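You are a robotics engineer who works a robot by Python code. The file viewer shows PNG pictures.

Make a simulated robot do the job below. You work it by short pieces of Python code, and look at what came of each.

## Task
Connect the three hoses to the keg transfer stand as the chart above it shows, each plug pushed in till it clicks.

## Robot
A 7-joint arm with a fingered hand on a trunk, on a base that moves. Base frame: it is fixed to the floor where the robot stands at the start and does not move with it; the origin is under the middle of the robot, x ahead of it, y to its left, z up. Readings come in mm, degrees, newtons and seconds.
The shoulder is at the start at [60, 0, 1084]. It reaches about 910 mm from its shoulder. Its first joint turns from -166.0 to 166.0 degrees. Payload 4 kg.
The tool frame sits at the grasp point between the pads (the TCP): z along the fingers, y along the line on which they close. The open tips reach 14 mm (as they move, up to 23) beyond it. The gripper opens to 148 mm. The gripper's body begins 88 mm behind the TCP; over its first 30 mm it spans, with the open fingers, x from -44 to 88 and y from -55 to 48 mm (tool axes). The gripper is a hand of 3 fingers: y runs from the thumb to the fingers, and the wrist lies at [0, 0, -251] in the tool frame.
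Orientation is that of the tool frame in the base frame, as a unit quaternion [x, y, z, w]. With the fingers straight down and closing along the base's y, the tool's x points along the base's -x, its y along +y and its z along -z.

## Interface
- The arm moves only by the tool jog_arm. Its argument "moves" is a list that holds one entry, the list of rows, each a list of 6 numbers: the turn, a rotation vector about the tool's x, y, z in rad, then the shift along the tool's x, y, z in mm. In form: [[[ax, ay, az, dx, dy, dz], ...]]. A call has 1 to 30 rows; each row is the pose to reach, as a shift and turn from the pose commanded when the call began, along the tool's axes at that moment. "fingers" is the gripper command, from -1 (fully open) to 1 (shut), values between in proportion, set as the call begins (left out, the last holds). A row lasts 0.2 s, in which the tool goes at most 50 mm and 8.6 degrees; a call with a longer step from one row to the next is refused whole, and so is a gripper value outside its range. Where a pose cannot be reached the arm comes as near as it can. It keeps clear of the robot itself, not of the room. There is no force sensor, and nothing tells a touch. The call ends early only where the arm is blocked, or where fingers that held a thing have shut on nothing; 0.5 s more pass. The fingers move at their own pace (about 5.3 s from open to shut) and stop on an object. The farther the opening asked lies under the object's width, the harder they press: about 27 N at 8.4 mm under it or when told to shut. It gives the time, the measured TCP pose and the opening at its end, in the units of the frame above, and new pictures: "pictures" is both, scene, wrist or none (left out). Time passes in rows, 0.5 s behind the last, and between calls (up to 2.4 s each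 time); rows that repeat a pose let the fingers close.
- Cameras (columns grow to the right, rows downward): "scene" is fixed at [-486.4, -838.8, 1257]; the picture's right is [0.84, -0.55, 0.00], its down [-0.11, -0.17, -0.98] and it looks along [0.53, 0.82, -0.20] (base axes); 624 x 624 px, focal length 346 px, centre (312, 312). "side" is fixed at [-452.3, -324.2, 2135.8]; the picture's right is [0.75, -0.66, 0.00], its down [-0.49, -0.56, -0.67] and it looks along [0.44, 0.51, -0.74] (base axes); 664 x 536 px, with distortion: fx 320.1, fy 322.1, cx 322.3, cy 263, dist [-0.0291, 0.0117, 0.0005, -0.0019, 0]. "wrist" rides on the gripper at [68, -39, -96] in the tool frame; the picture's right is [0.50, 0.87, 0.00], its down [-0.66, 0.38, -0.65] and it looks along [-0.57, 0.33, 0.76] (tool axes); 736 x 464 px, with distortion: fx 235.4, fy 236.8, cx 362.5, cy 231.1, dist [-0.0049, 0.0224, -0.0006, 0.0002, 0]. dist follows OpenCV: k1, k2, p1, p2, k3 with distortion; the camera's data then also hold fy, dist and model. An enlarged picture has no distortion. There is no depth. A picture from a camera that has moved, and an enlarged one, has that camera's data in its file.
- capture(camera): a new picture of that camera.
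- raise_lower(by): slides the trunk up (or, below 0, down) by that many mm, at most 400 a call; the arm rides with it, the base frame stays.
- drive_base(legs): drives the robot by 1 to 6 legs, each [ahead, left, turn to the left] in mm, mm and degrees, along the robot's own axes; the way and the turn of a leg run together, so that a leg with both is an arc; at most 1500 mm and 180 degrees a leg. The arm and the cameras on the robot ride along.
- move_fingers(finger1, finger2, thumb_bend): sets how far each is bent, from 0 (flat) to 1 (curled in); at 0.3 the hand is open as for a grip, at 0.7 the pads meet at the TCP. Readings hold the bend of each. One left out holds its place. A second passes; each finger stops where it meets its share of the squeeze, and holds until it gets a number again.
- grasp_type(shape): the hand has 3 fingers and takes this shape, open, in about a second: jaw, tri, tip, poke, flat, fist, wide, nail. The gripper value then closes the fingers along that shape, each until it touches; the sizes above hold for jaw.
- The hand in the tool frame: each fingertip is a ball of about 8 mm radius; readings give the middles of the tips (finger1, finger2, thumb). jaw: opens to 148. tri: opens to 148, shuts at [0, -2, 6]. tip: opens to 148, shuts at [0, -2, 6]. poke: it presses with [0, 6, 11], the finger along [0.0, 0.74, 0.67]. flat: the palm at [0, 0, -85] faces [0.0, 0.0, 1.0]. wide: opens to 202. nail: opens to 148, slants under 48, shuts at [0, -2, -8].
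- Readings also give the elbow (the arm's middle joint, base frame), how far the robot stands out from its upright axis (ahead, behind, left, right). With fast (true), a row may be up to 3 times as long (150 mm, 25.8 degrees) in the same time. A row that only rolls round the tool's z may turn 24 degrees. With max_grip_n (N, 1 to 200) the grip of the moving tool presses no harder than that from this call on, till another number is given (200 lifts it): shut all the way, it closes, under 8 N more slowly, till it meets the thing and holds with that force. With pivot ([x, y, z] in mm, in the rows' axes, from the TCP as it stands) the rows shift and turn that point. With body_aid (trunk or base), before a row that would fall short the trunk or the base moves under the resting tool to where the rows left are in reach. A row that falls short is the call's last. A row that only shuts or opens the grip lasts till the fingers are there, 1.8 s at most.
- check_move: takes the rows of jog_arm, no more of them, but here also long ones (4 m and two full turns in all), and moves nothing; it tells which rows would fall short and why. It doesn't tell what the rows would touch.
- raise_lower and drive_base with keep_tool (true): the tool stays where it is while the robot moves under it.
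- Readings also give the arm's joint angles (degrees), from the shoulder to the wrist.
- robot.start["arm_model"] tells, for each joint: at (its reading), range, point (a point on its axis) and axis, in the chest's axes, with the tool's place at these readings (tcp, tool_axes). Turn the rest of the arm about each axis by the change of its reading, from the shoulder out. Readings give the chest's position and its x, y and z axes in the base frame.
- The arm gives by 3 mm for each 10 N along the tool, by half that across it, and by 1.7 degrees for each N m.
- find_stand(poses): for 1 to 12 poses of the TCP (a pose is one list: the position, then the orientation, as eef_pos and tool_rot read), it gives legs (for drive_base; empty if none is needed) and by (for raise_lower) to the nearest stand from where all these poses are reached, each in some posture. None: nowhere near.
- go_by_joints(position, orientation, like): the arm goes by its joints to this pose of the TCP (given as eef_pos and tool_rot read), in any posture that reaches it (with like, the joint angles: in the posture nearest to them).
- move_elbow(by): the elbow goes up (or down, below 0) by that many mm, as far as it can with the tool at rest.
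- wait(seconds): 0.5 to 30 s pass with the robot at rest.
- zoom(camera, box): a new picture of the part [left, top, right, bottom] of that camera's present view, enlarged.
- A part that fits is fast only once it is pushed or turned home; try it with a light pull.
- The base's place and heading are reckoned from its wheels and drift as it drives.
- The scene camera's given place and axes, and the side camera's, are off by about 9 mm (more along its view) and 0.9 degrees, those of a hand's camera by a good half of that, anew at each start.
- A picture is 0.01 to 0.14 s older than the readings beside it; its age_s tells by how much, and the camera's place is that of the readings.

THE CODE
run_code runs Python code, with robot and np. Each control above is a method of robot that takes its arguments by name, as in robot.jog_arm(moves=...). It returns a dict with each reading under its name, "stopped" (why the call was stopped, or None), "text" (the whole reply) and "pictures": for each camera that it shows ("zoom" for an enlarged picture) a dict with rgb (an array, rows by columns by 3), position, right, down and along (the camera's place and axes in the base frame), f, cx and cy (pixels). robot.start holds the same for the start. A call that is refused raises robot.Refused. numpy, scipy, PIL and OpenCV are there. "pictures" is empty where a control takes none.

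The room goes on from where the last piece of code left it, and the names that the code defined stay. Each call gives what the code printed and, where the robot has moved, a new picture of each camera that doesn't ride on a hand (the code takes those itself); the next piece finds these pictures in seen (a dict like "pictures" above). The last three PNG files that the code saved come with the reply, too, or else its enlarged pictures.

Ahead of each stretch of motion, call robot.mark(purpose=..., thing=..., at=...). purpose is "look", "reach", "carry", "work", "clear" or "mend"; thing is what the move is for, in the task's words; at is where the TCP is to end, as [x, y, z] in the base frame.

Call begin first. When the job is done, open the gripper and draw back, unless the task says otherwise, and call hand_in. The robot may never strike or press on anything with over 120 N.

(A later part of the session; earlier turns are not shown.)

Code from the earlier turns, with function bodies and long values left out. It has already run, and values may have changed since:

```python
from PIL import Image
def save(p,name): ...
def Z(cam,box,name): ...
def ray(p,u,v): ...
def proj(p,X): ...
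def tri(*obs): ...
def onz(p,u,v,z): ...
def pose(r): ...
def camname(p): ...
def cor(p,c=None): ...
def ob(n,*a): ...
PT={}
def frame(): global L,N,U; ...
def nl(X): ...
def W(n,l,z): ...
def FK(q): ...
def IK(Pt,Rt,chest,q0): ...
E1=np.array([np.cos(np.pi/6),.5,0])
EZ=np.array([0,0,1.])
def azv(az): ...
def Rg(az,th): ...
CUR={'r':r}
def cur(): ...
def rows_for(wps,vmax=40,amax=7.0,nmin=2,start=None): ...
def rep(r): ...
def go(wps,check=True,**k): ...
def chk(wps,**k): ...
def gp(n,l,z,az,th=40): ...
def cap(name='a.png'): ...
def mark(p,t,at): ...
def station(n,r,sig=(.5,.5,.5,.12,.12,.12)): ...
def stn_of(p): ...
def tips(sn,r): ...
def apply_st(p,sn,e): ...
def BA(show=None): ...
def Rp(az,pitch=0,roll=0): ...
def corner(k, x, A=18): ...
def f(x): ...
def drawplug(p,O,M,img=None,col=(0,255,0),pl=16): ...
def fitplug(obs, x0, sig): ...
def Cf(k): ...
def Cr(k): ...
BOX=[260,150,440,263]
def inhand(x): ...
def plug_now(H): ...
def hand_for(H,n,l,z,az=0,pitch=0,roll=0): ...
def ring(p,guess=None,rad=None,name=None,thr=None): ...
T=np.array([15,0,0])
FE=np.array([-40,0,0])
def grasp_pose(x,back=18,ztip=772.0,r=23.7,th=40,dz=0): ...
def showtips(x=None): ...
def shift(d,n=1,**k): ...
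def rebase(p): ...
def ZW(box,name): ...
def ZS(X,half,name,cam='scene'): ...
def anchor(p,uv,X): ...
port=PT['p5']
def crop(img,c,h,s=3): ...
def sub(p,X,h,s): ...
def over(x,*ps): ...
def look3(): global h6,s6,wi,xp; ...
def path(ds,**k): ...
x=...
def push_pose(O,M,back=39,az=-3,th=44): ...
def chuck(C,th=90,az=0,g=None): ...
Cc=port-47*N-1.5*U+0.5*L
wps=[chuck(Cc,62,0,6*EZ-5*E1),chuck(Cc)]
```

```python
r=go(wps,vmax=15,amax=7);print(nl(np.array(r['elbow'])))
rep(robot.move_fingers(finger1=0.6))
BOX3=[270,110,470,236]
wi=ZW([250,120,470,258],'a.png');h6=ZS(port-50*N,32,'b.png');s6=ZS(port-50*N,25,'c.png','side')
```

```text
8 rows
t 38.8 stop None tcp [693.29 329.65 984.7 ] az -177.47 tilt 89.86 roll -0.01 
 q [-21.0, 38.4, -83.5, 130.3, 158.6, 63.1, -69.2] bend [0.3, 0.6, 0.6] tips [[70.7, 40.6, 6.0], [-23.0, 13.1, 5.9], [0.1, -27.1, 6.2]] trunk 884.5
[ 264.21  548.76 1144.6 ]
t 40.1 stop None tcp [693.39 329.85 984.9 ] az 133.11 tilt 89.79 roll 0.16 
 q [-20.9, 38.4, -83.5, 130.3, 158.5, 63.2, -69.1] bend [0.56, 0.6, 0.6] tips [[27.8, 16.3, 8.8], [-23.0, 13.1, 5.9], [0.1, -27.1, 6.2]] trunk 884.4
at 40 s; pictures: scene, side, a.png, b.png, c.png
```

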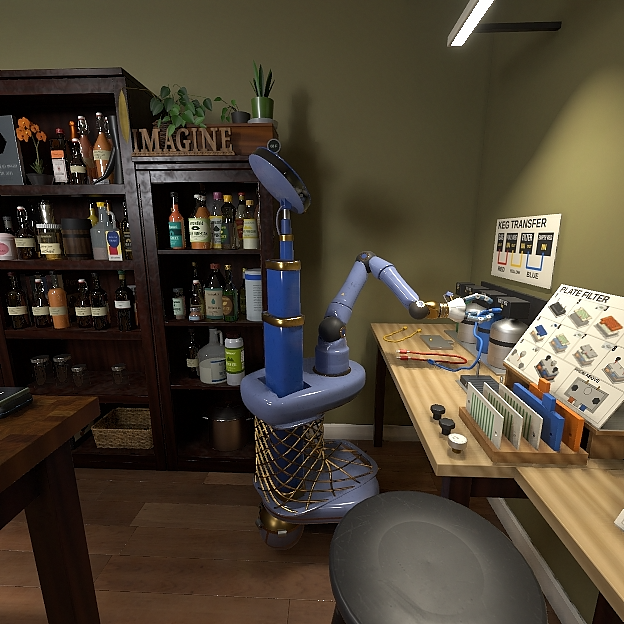

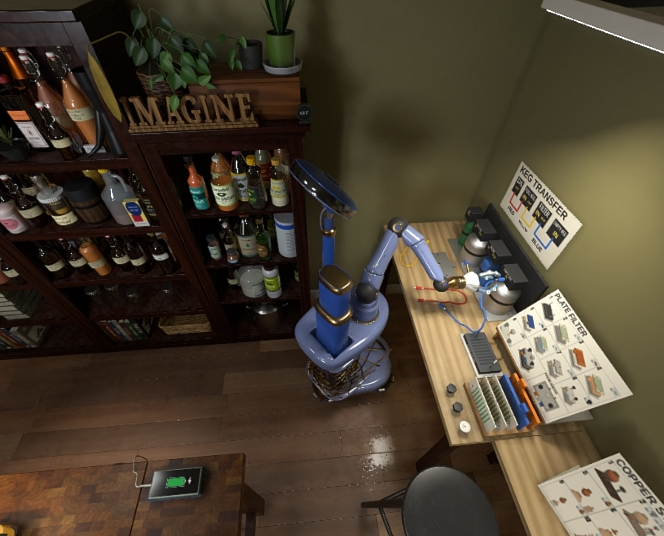

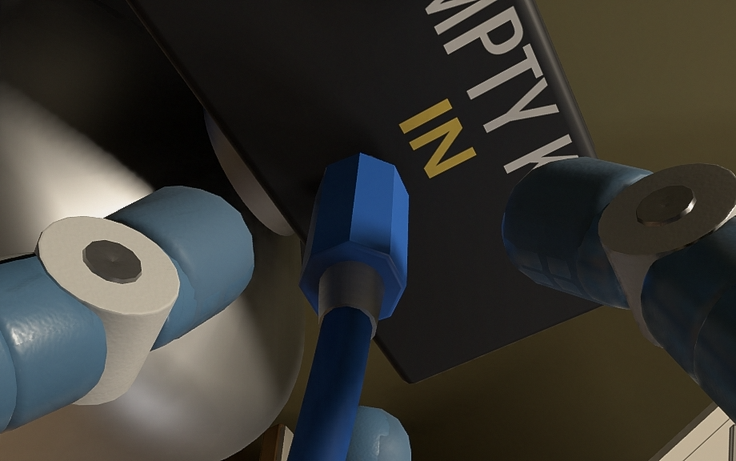

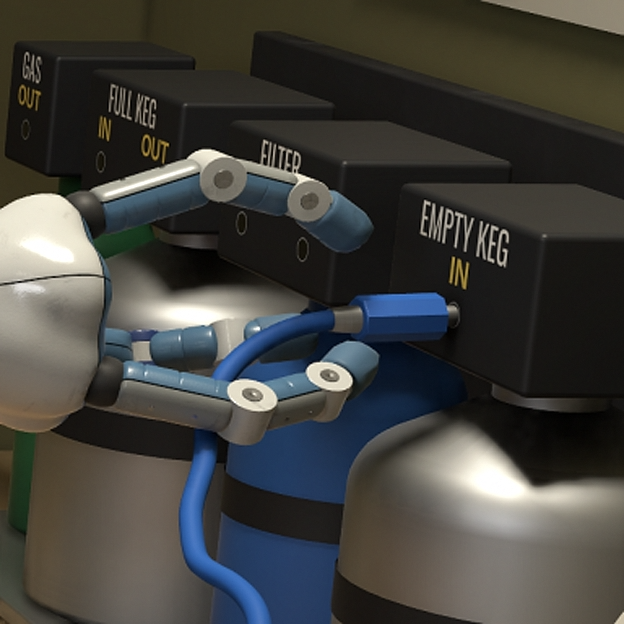

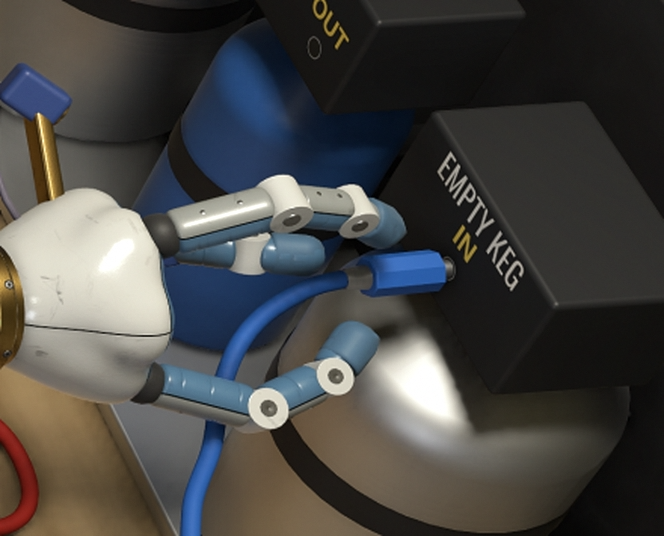

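```python
P,R=cur();X,e=tri((cor(wi),347,321),(cor(h6),334,320));print(R.T@(X-P),nl(X-P),e)
r=path([(0,0,0)],fingers=1.0)
BOX3=[250,120,470,258]
def look4():
    global wi,h6,s6
    wi=ZW(BOX3,'a.png');h6=ZS(port-40*N,26,'b.png');s6=ZS(port-40*N,25,'c.png','side')
look4()
```

```text
[-1.24 -0.88  8.18] [ 8.18  0.15 -1.5 ] [0.4, 0.4]
t 42.2 stop None tcp [691.77 330.03 984.2 ] az 133.11 tilt 89.79 roll 0.16 
 q [-21.0, 38.4, -83.5, 130.4, 158.5, 63.2, -69.2] bend [0.7, 0.68, 0.69] tips [[8.5, 2.6, 6.4], [-10.5, 6.4, 5.8], [0.8, -9.3, 5.3]] trunk 884.4
at 42 s; pictures: scene, side, a.png, b.png, c.png
```

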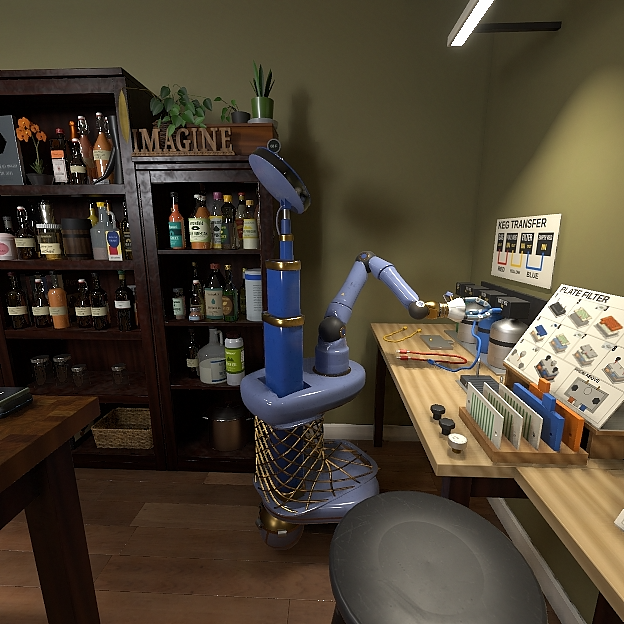

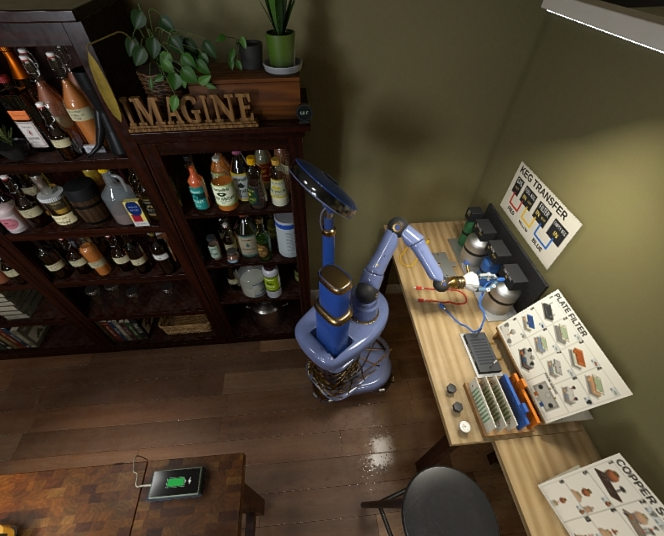

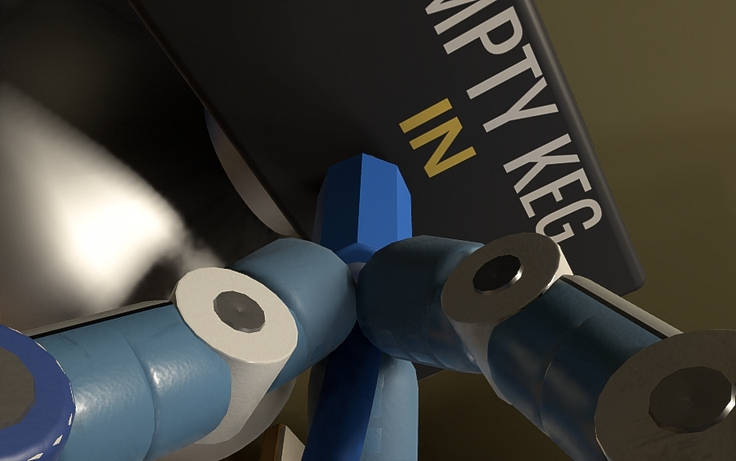

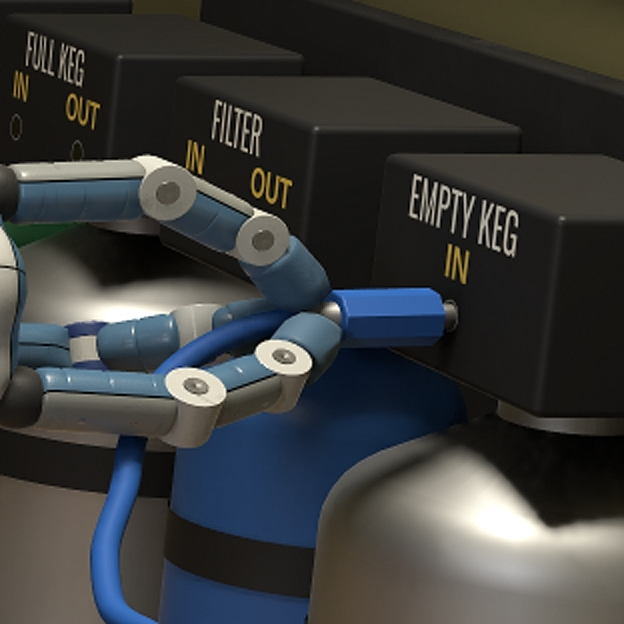

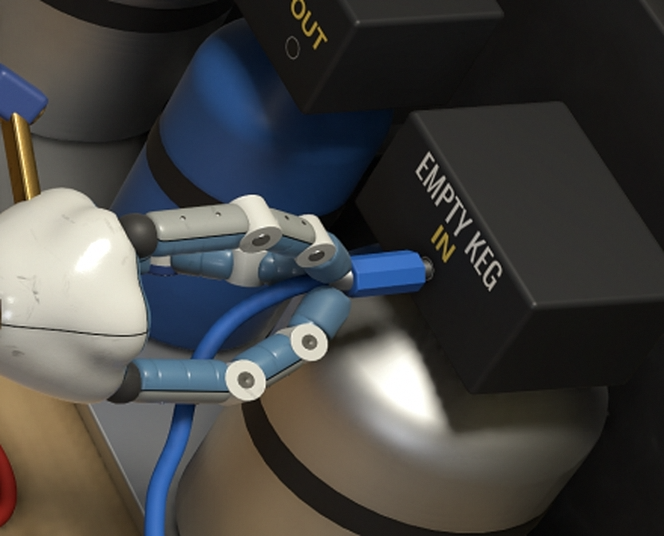

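```python
mark('work','push blue plug home in EMPTY KEG IN',port-42*N)
r=path([(4,0,1),(8,0,1),(12,0,1),(16,0,1),(20,0,1)])
look4()
```

```text
t 43.7 stop None tcp [700.71 329.53 986.  ] az -167.14 tilt 89.83 roll -0.04 
 q [-19.2, 39.3, -81.9, 128.0, 158.8, 62.2, -68.3] bend [0.7, 0.68, 0.69] tips [[8.5, 2.6, 6.4], [-9.7, 6.5, 6.5], [0.8, -9.3, 5.3]] trunk 883.8
at 44 s; pictures: scene, side, a.png, b.png, c.png
```

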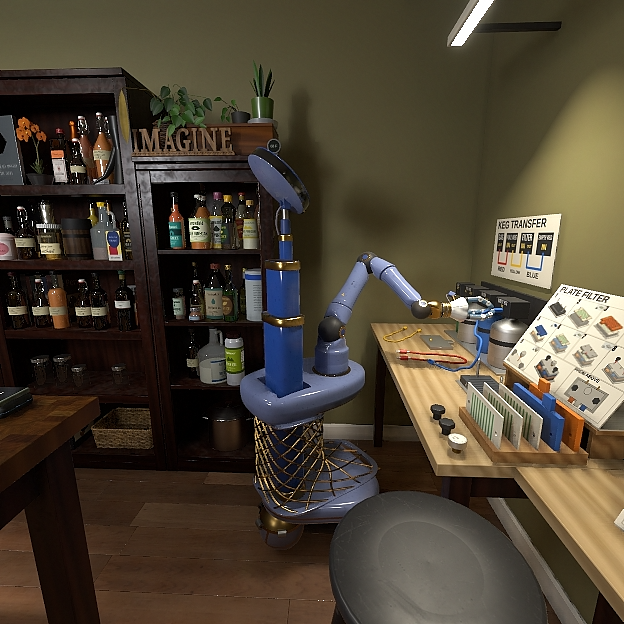

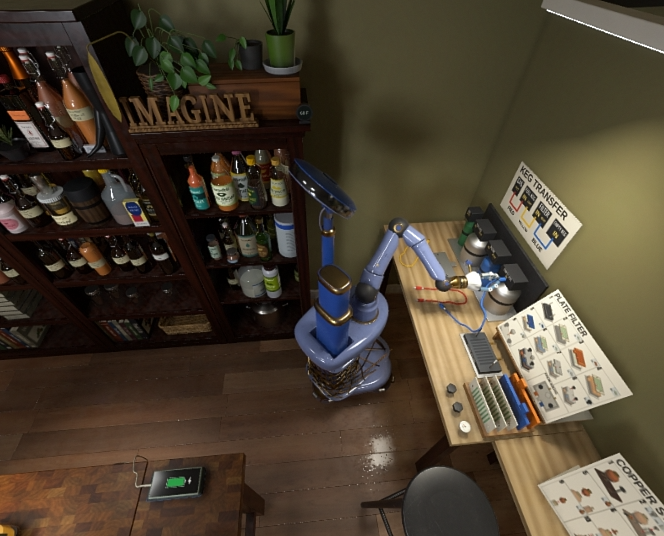

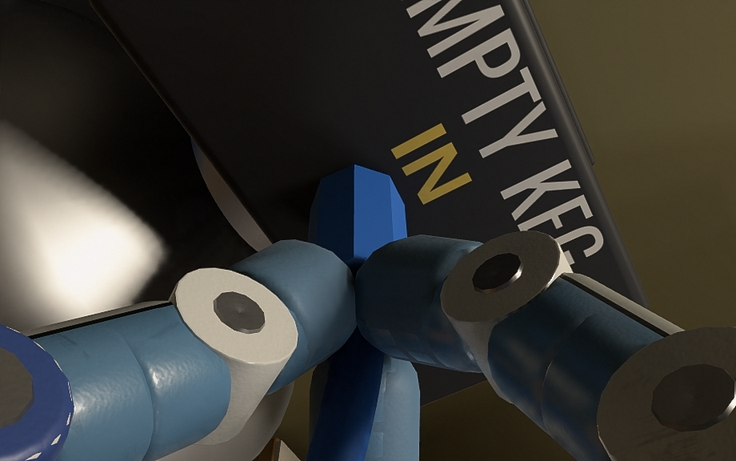

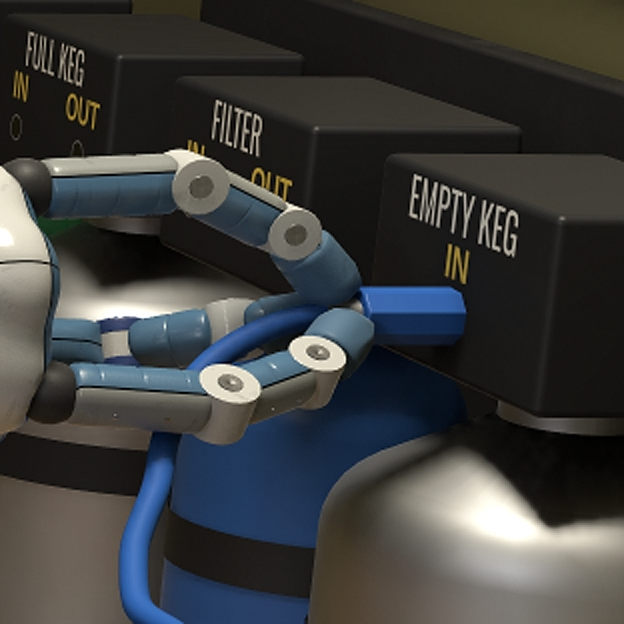

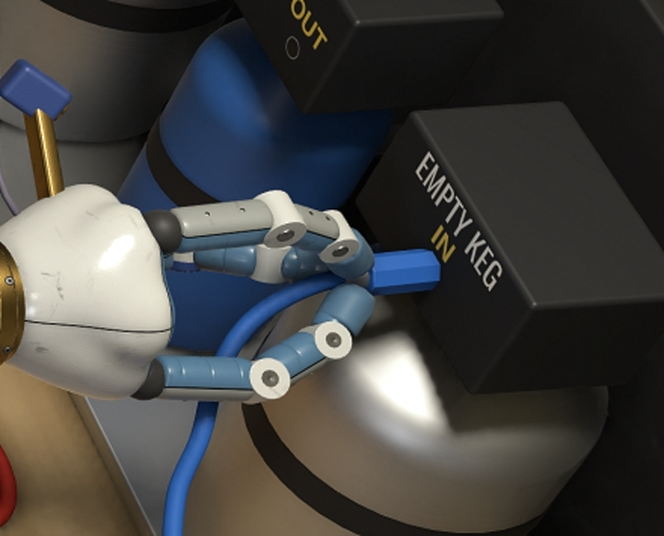

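```python
mark('work','light pull on blue plug in EMPTY KEG IN',port-47*N)
hb=h6
r=path([(-8,0,0),(-13,0,0),(-15.5,0,0)])
look4();print(np.abs(hb['rgb'][270:360,440:480].astype(float)-h6['rgb'][270:360,440:480]).mean())
s7=Z('side',[410,275,500,355],'c.png')
```

```text
t 44.8 stop None tcp [696.66 330.65 986.2 ] az 144.49 tilt 89.79 roll 0.12 
 q [-20.3, 38.7, -82.9, 129.3, 158.5, 62.8, -68.8] bend [0.7, 0.68, 0.69] tips [[7.4, 1.2, 6.5], [-10.2, 5.6, 5.3], [0.8, -9.3, 5.3]] trunk 883.2
1.8439814814814814
at 45 s; pictures: scene, side, a.png, b.png, c.png
```

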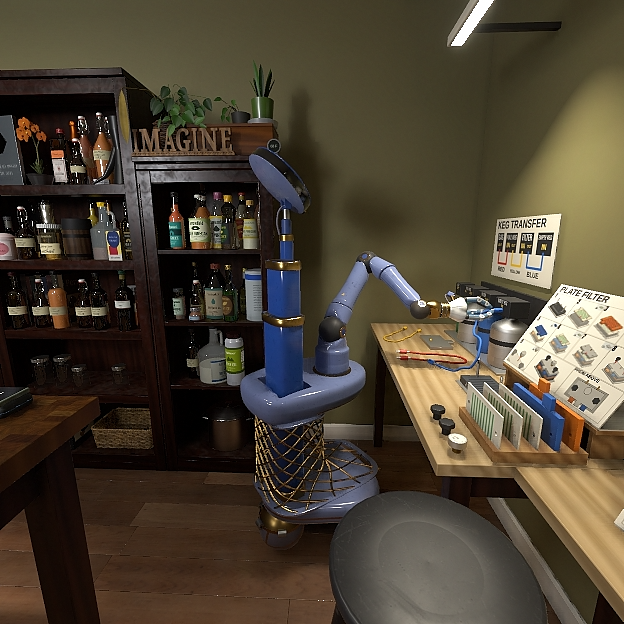

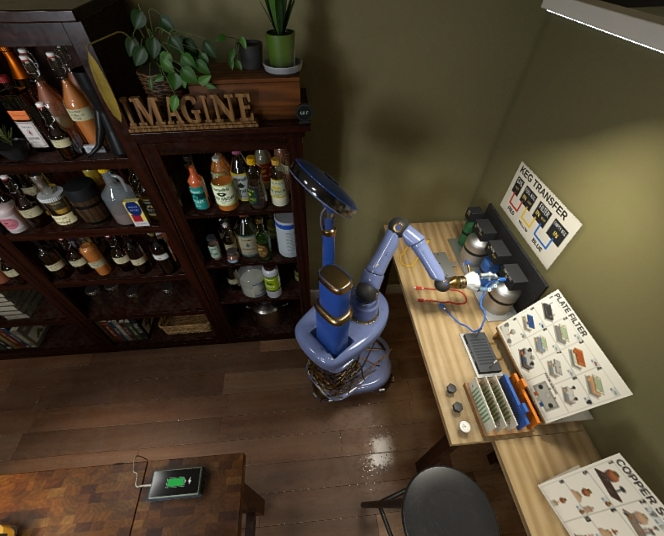

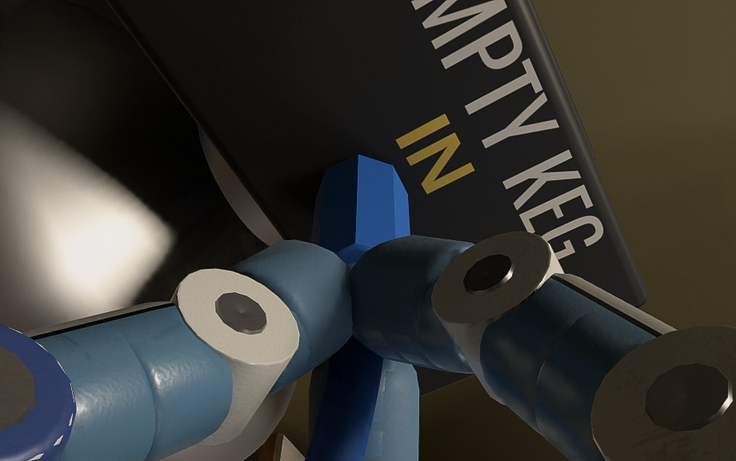

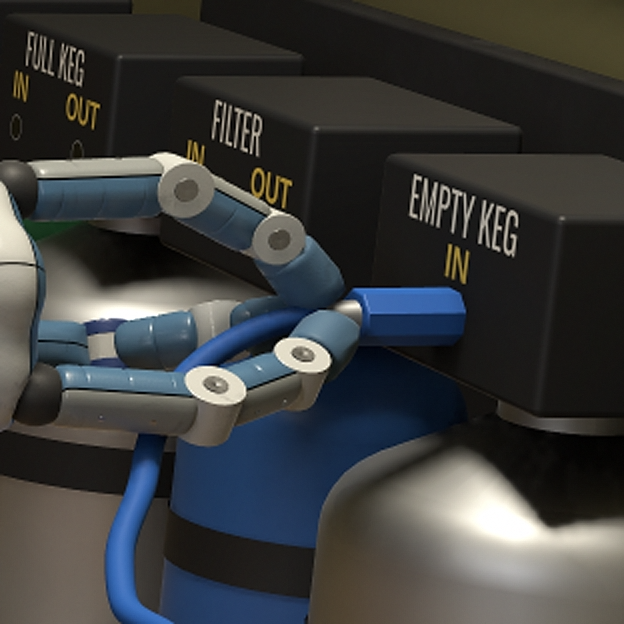

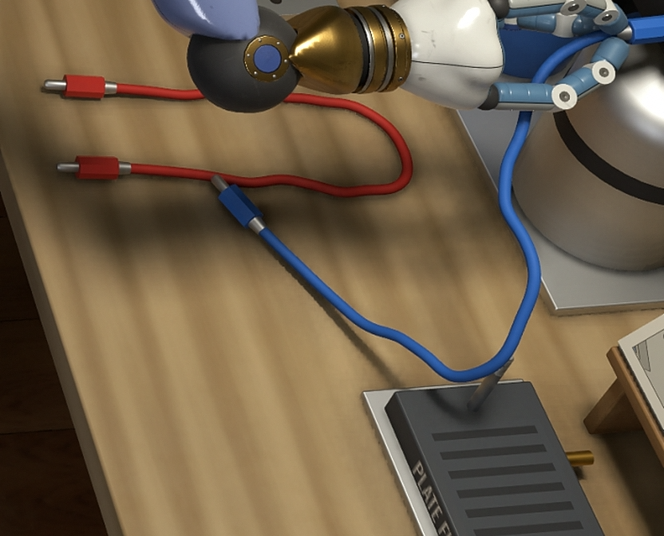

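```python
mark('clear','blue plug in EMPTY KEG IN',W(620,329,1010))
rep(robot.move_fingers(finger1=0.3,finger2=0.61,thumb_bend=0.61))
s8=ZS(W(500,350,770),22,'a.png','side');h8=ZS(W(500,350,770),22,'b.png');h9=Z('scene',[400,290,510,400],'c.png')
```

```text
t 46.1 stop None tcp [697.35 329.54 985.9 ] az 152.51 tilt 89.76 roll 0.11 
 q [-20.3, 38.7, -83.0, 129.4, 158.5, 62.8, -68.8] bend [0.37, 0.61, 0.61] tips [[59.4, 33.8, 11.3], [-20.9, 11.9, 5.9], [-0.2, -25.0, 5.6]] trunk 883.2
at 46 s; pictures: scene, side, a.png, b.png, c.png
```

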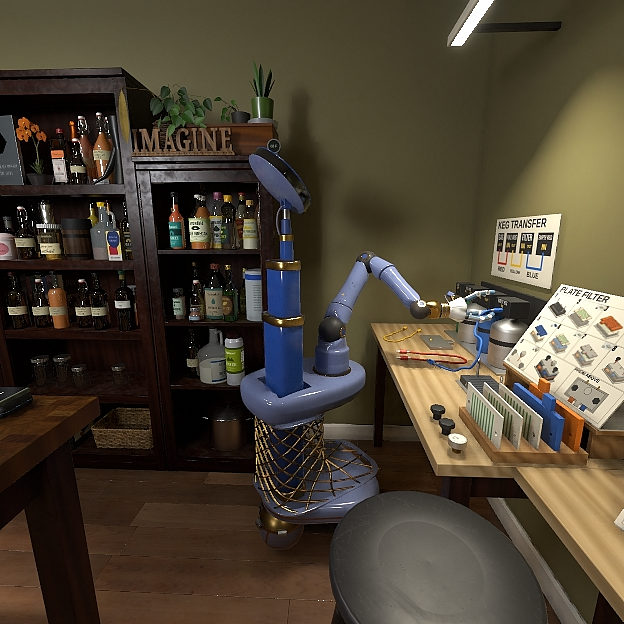

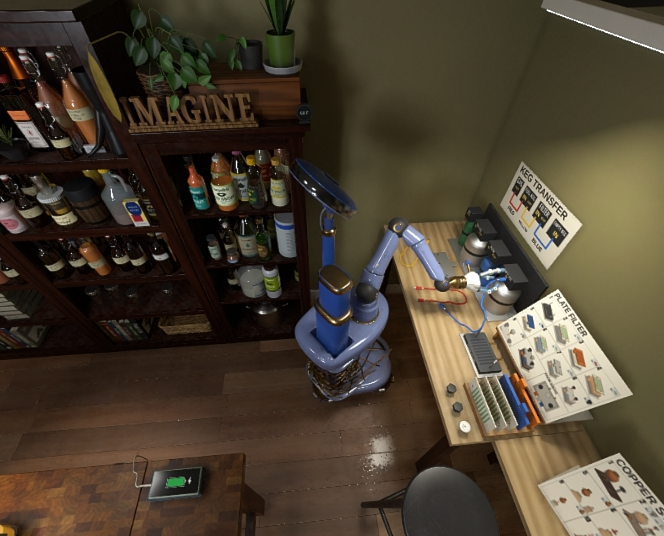

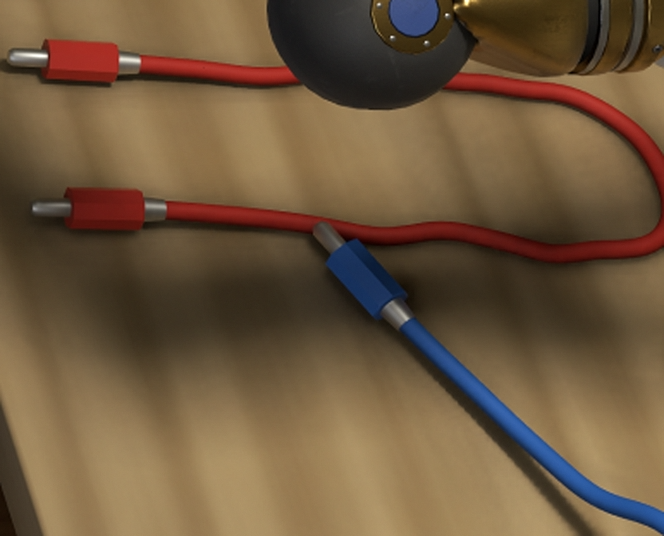

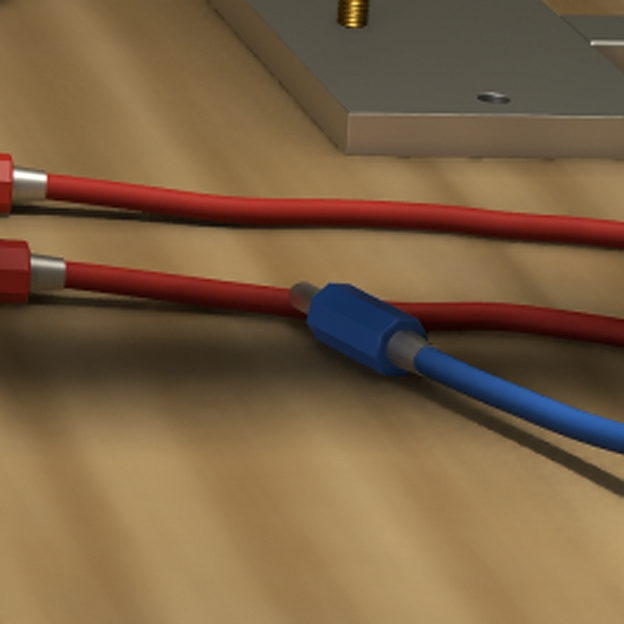

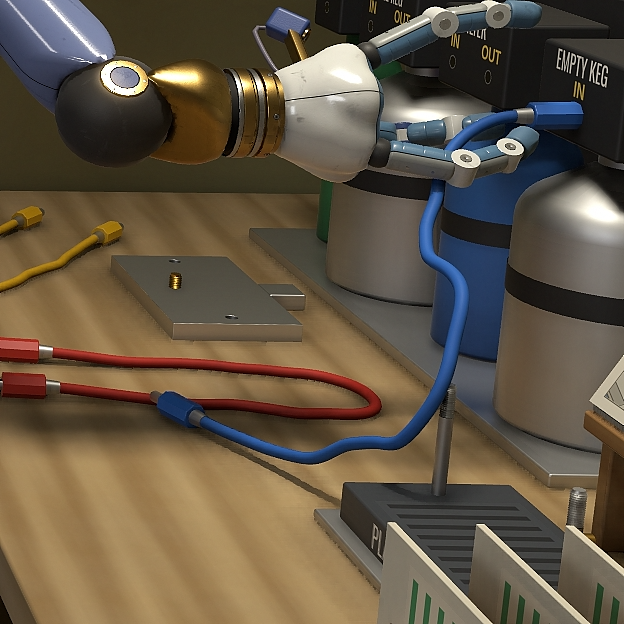

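```python
x=fitplug([(s8,T,(320,230)),(h8,T,(298,293)),(s8,FE,(407,323)),(h8,FE,(421,358))],[500,360,770,110,0,0],[20,20,5,20,10,1])
for a_,b_ in [((372,328),(300,458)),((465,377),(400,440)),((533,280),(460,300)),((507,205),(428,240))]:
    X,e=tri((cor(s7),*a_),(cor(h9),*b_));print(nl(X),e)
hov=grasp_pose(x,dz=55)
wps=[chuck(W(640,335,1010),72,0),gp(560,345,940,45,48),gp(hov[0]@N+8,hov[0]@L,860,x[3]-15,40),hov]
chk(wps)
```

```text
fit [505.21 362.17 769.75 110.57  -1.14   0.  ] sd [0.38 0.72 0.49 0.63 0.62 1.  ] res [-0.95 -1.84  0.15  0.59 -1.15  2.17  1.19 -1.  ]
[555.64 227.42 785.48] [5.9, 5.9]
[586.93 163.57 822.78] [3.7, 3.7]
[620.79 189.66 901.08] [0.3, 0.3]
[615.64 234.78 924.86] [2.5, 2.5]
23 every row is in reach
fingertips at the last pose, as now bent (base frame): [[632.0, 35.0, 875.0], [635.0, -33.0, 827.0], [594.0, -21.0, 827.0]]
at 46 s; pictures: scene, side
```

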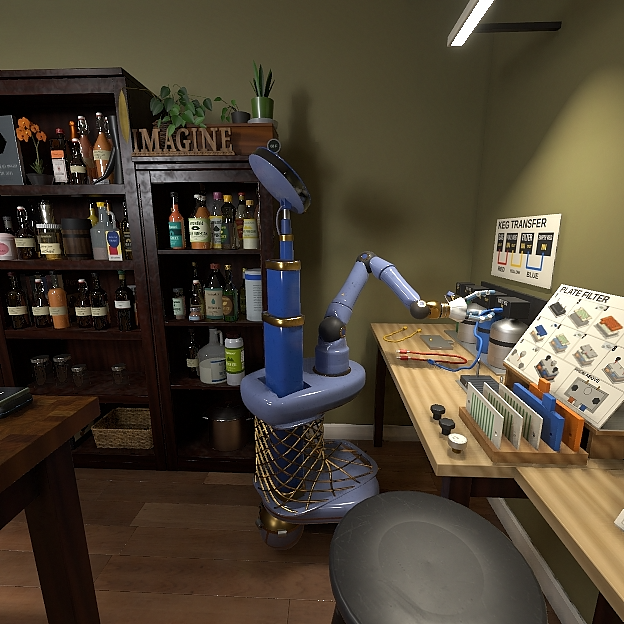

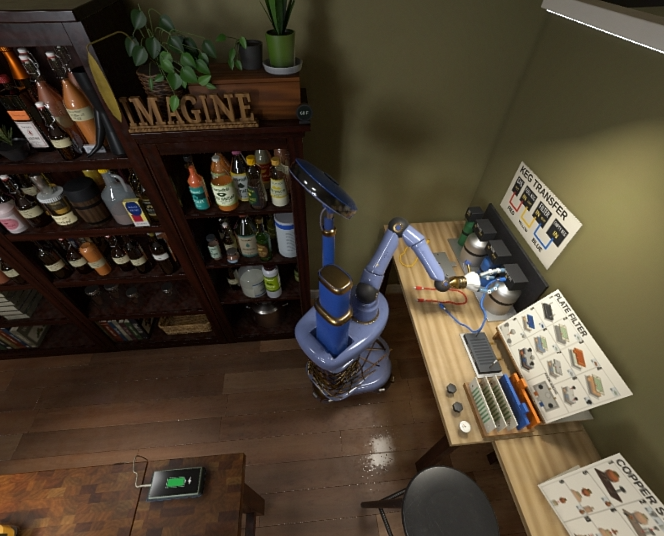

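```python
mark('reach','second blue hose plug',grasp_pose(x)[0])
r=go(wps);print(nl(np.array(r['elbow'])))
def hoverlook(x):
    global wi,wfull
    wfull=rebase(cap('b.png'));u,v=proj(cor(wfull),W(*x[:3])-12*azv(x[3]))
    wi=ZW([int(u-75),int(v-47),int(u+75),int(v+47)],'a.png')
hoverlook(x)
```

```text
23 rows
t 51.2 stop None tcp [510.25 346.96 838.4 ] az 110.92 tilt 40.17 roll 0.02 
 q [-82.1, -40.5, -122.8, 92.0, 2.1, 83.7, -57.3] bend [0.3, 0.61, 0.61] tips [[71.4, 41.1, 5.9], [-20.9, 11.9, 5.9], [-0.2, -25.0, 5.6]] trunk 882.7
[ 255.72  199.32 1125.3 ]
at 51 s; pictures: scene, side, b.png, a.png
```

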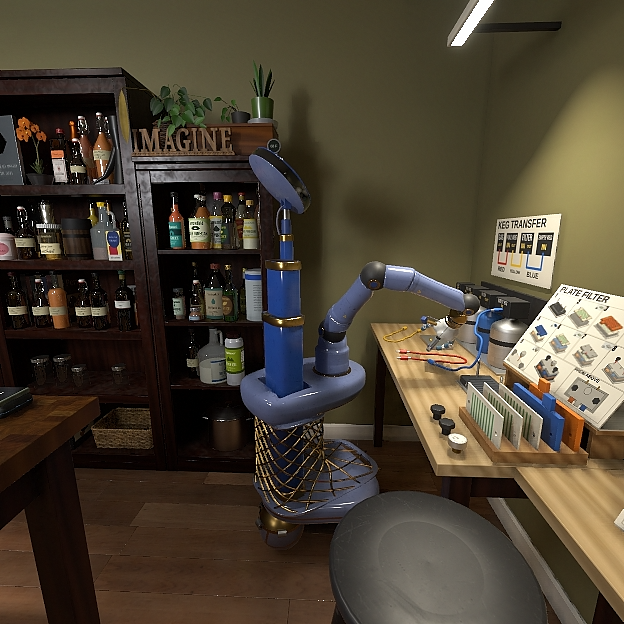

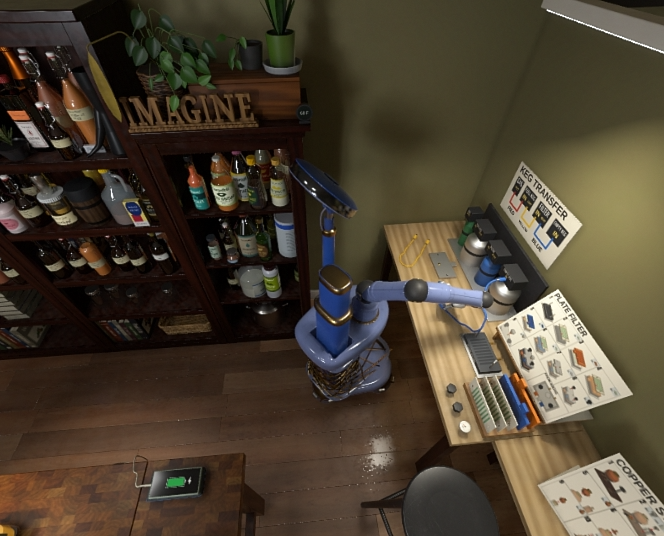

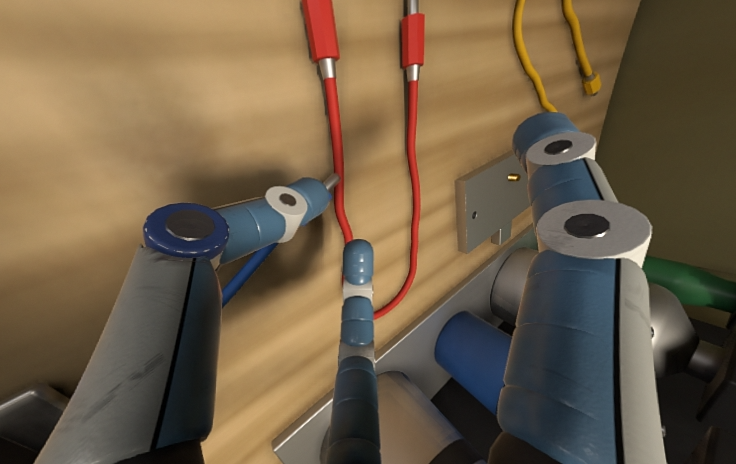

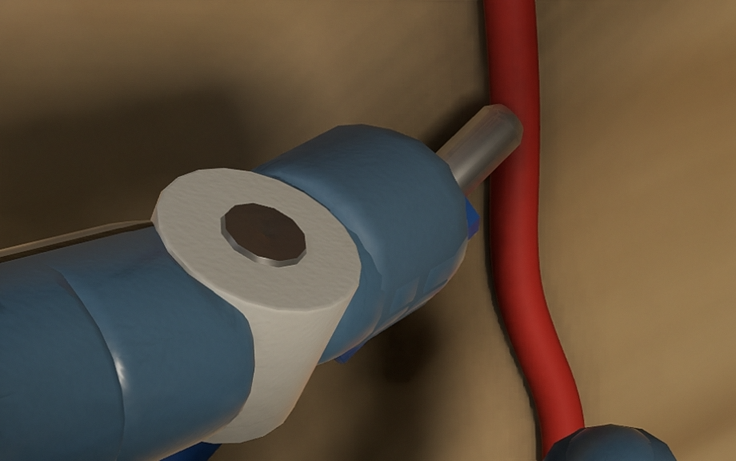

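```python
h8b=ZS(W(500,350,770),22,'c.png')
print(proj(cor(wi),W(*x[:3])+Rp(*x[3:])@T))
x=fitplug([(s8,T,(320,230)),(h8,T,(298,293)),(s8,FE,(407,323)),(h8,FE,(421,358)),(wi,T,(506,122))],[500,360,770,110,0,0],[20,20,1,20,10,1])
Image.fromarray(drawplug(h8b,W(*x[:3]),Rp(*x[3:]))).save('c.png');Image.fromarray(drawplug(wi,W(*x[:3]),Rp(*x[3:]))).save('a.png')
```

```text
[496.49 113.93]
fit [506.27 363.32 769.39 109.34  -1.08   0.  ] sd [0.21 0.35 0.4  0.5  0.59 1.  ] res [ 1.02 -4.02  3.74  0.29 -1.52  0.97  1.11 -0.7  -1.28 -2.34]
at 51 s; pictures: c.png, a.png
```

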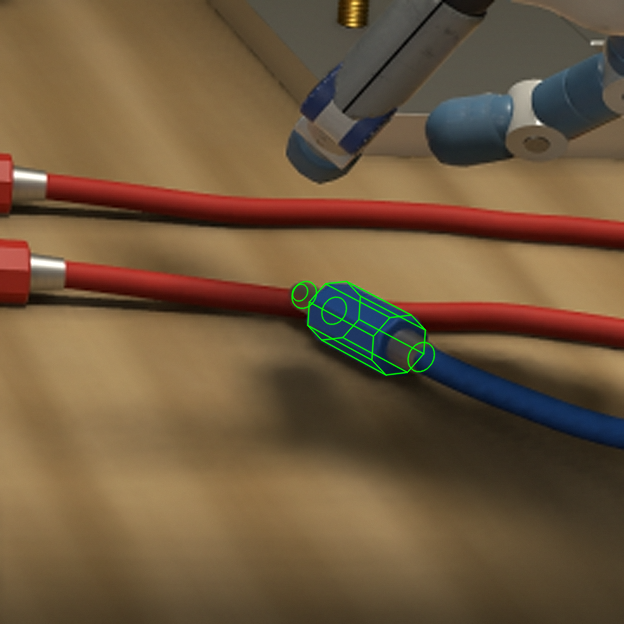

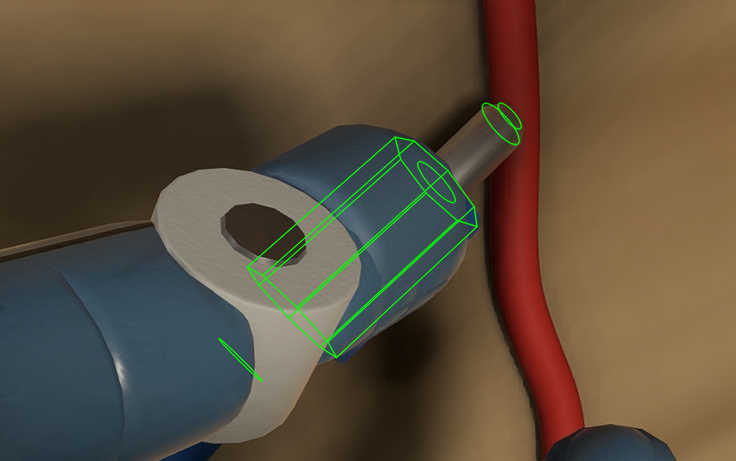

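```python
x=fitplug([(s8,T,(320,230)),(h8,T,(298,293)),(s8,FE,(407,323)),(h8,FE,(421,358)),(wi,T,(506,122)),(wi,Cr(-2),(347,362)),(wi,Cf(-2),(479,228))],[500,360,769.6,110,0,0],[20,20,.5,20,10,5])
r=go([grasp_pose(x,ztip=769.9)],vmax=20)
wi=ZW(BOX,'a.png');showtips(x);h8b=ZS(W(510,345,775),22,'c.png')
```

```text
fit [506.74 363.82 769.15 110.51  -1.51   0.94] sd [0.15 0.21 0.29 0.41 0.56 4.18] res [ 0.9  -4.33  3.89  0.99  0.77 -0.92  4.83 -1.87  0.11 -2.26 -3.38 -1.71  1.19 -1.19]
4 rows
t 52.4 stop None tcp [510.25 349.82 784.  ] az 110.27 tilt 39.7 roll -0.22 
 q [-83.1, -45.2, -124.6, 95.8, -1.7, 76.3, -57.6] bend [0.3, 0.61, 0.61] tips [[71.4, 41.1, 5.9], [-20.9, 11.9, 5.9], [-0.2, -25.0, 5.6]] trunk 882.7
[486.86 412.77 832.08] [51.14  2.52 64.28]
[531.61 351.83 771.62] [-20.   -19.06   2.26]
[492.18 336.49 771.68] [-20.55  23.25   1.61]
at 52 s; pictures: scene, side, a.png, c.png
```

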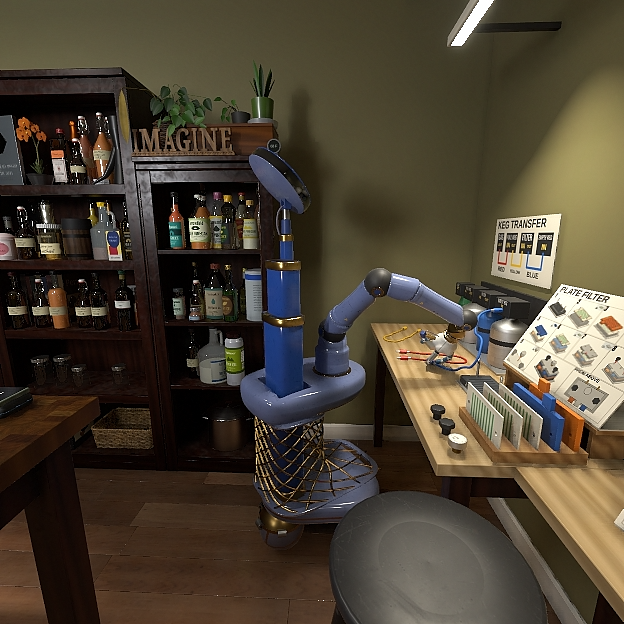

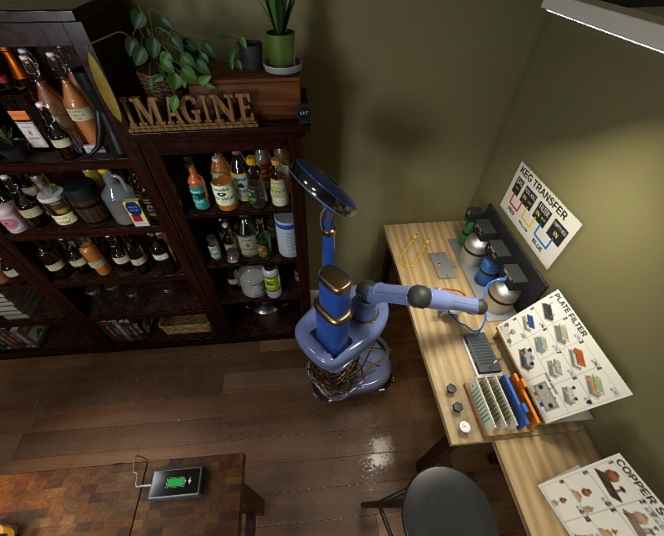

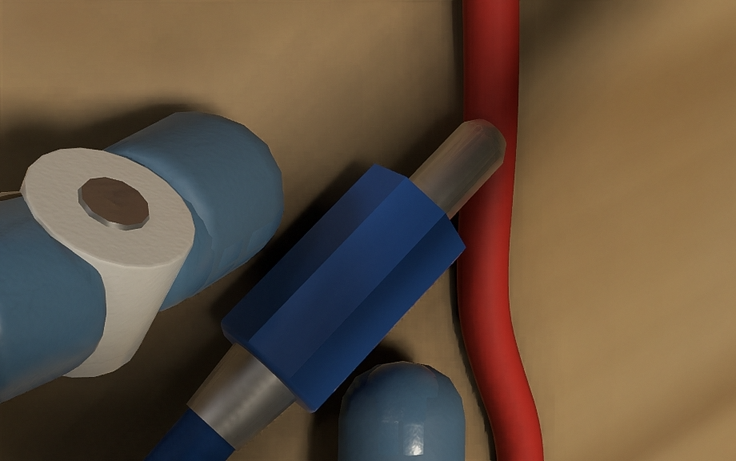

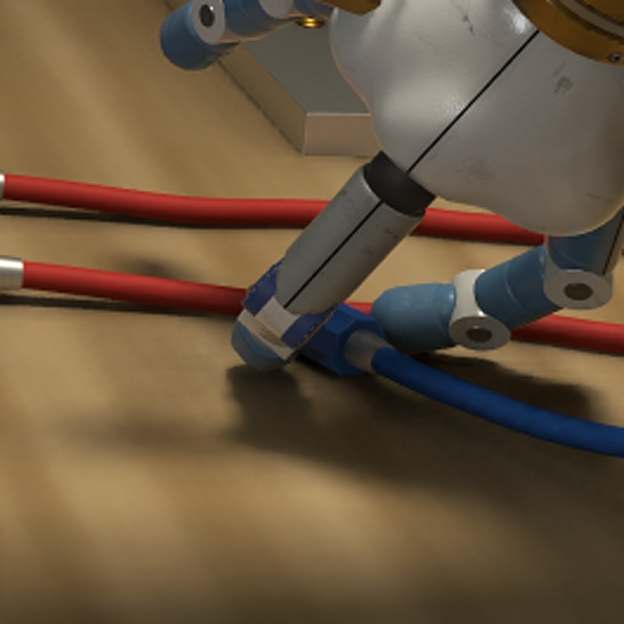

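```python
def obsw(p,**k):
    o=[]
    for n,uv in k.items():
        if n=='T':m=T
        elif n=='FE':m=FE
        else:
            i=int(n[1:].replace('m','-'));m=Cf(i) if n[0]=='f' else Cr(i)
        o.append((p,m,uv))
    return o
x=fitplug(obsw(wi,f2=(376,165),f1=(409,178),f0=(447,216),fm1=(466,247),r2=(221,324),r1=(245,345),r0=(284,383),rm1=(312,412),T=(485,139)),x,[5,5,1.5,5,3,20])
def tiprel(x):
    P,R=cur()
    for t in CUR['r']['fingertips'][1:]: print('tip fwd,left,up',Rp(x[3],x[4]).T@(P+R@np.array(t)-W(*x[:3])))
tiprel(x)
```

```text
fit [506.12 364.21 770.39 111.94   0.71  10.83] sd [0.21 0.25 0.43 0.48 0.76 1.13] res [-1.41 -0.93 -2.44  0.9  -1.28 -0.21 -0.37  2.79 -2.86 -1.47  0.53 -0.63  2.9  -0.14  2.13 -0.18  2.71 -0.04]
tip fwd,left,up [-20.99 -19.01   1.49]
tip fwd,left,up [-20.48  23.3    1.54]
at 52 s; pictures: none, as the robot has not moved
```

```python
Lf=np.cross(U,azv(x[3]))
shift(-2.1*Lf-1.9*U)
rep(robot.move_fingers(finger2=0.7,thumb_bend=0.66));tiprel(x)
wi=ZW(BOX,'a.png');h8b=ZS(W(510,345,775),22,'c.png')
```

```text
t 53.0 stop None tcp [513.6  350.67 781.9 ] az 110.21 tilt 39.63 roll -0.15 
 q [-83.5, -45.6, -124.7, 95.6, -1.8, 76.1, -57.4] bend [0.3, 0.61, 0.61] tips [[71.4, 41.1, 5.9], [-20.9, 11.9, 5.9], [-0.3, -23.8, 6.0]] trunk 882.7
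t 54.1 stop None tcp [513.76 350.79 781.8 ] az 110.21 tilt 39.63 roll -0.15 
 q [-83.5, -45.6, -124.7, 95.7, -1.8, 76.0, -57.4] bend [0.3, 0.65, 0.67] tips [[71.4, 41.1, 5.9], [-10.5, 8.4, 10.1], [-0.5, -16.8, 8.2]] trunk 882.7
tip fwd,left,up [-12.97 -14.64   0.63]
tip fwd,left,up [-16.47  12.3   -0.3 ]
at 54 s; pictures: scene, side, a.png, c.png
```

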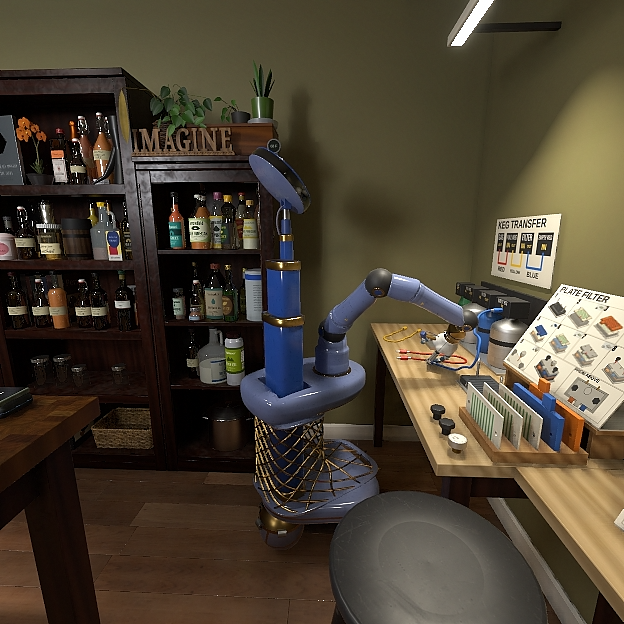

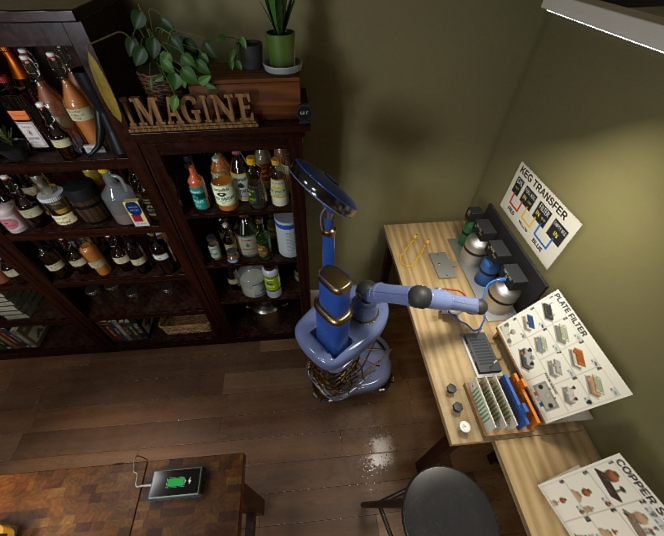

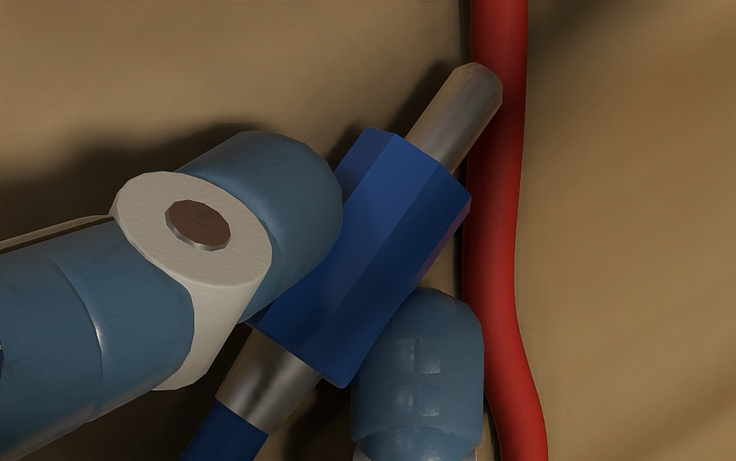

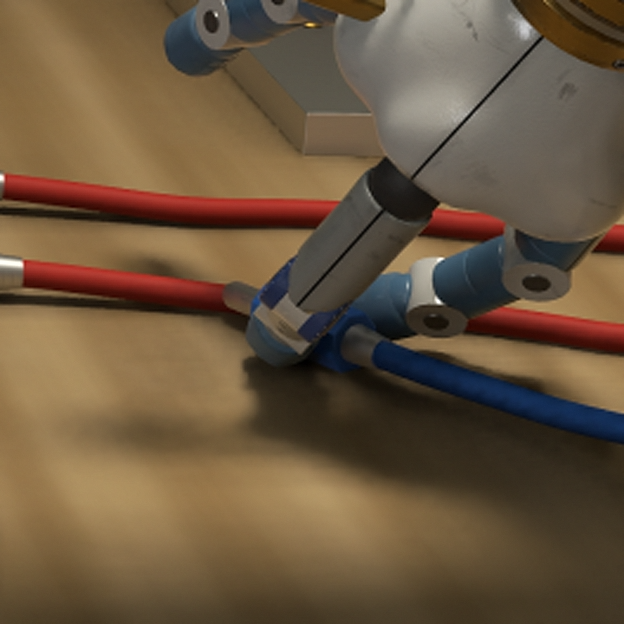

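```python
x=fitplug(obsw(wi,f2=(365,127),f1=(396,133),f0=(441,163),fm1=(471,196),rm1=(342,388),T=(480,81),FE=(242,416)),x,[5,5,2,10,5,20])
tiprel(x);H=inhand(x)
port=PT['p4'];pn=nl(port);print(pn)
ro=x[5]
wps=[hand_for(H,x[0],x[1],805,x[3],x[4],ro),hand_for(H,550,410,900,70,0,ro),hand_for(H,625,450,978,14,0,ro),hand_for(H,670,pn[1],988,0,0,ro),hand_for(H,pn[0]-26,pn[1],pn[2]+1,0,-2,ro)]
rows=rows_for(wps,vmax=30,amax=7);c=robot.check_move(moves=[rows]);print(len(rows),c['text'])
if c['text'].startswith('every row'):
    mark('carry','blue hose plug to FILTER OUT',wps[-1][0])
    r=go(wps,vmax=30,amax=7);look3()
```

```text
fit [503.43 366.24 769.66 121.17  -0.61   3.97] sd [0.19 0.22 0.41 0.51 0.74 1.25] res [ 0.16 -0.79 -0.33  0.82  0.45  0.99  0.41  0.32 -0.94 -3.45  0.19 -0.5   0.12  2.65]
tip fwd,left,up [-18.31 -13.62   1.01]
tip fwd,left,up [-17.42  13.52   0.04]
[744.94 458.99 986.06]
24 every row is in reach
fingertips at the last pose, as now bent (base frame): [[881.0, -96.0, 1046.0], [828.0, -57.0, 989.0], [845.0, -35.0, 988.0]]
24 rows
t 59.4 stop None tcp [ 699.7   457.34 1000.  ] az -11.15 tilt 38.04 roll 0.0 
 q [-29.6, 46.1, -96.9, 83.8, 55.7, 62.2, 45.1] bend [0.3, 0.65, 0.68] tips [[71.4, 41.1, 5.9], [-10.8, 8.3, 10.1], [0.9, -18.3, 9.8]] trunk 883.1
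pred [-27.01  -0.86   1.29] [-0.31 -2.2   4.13]
at 59 s; pictures: scene, side, a.png, b.png, c.png
```

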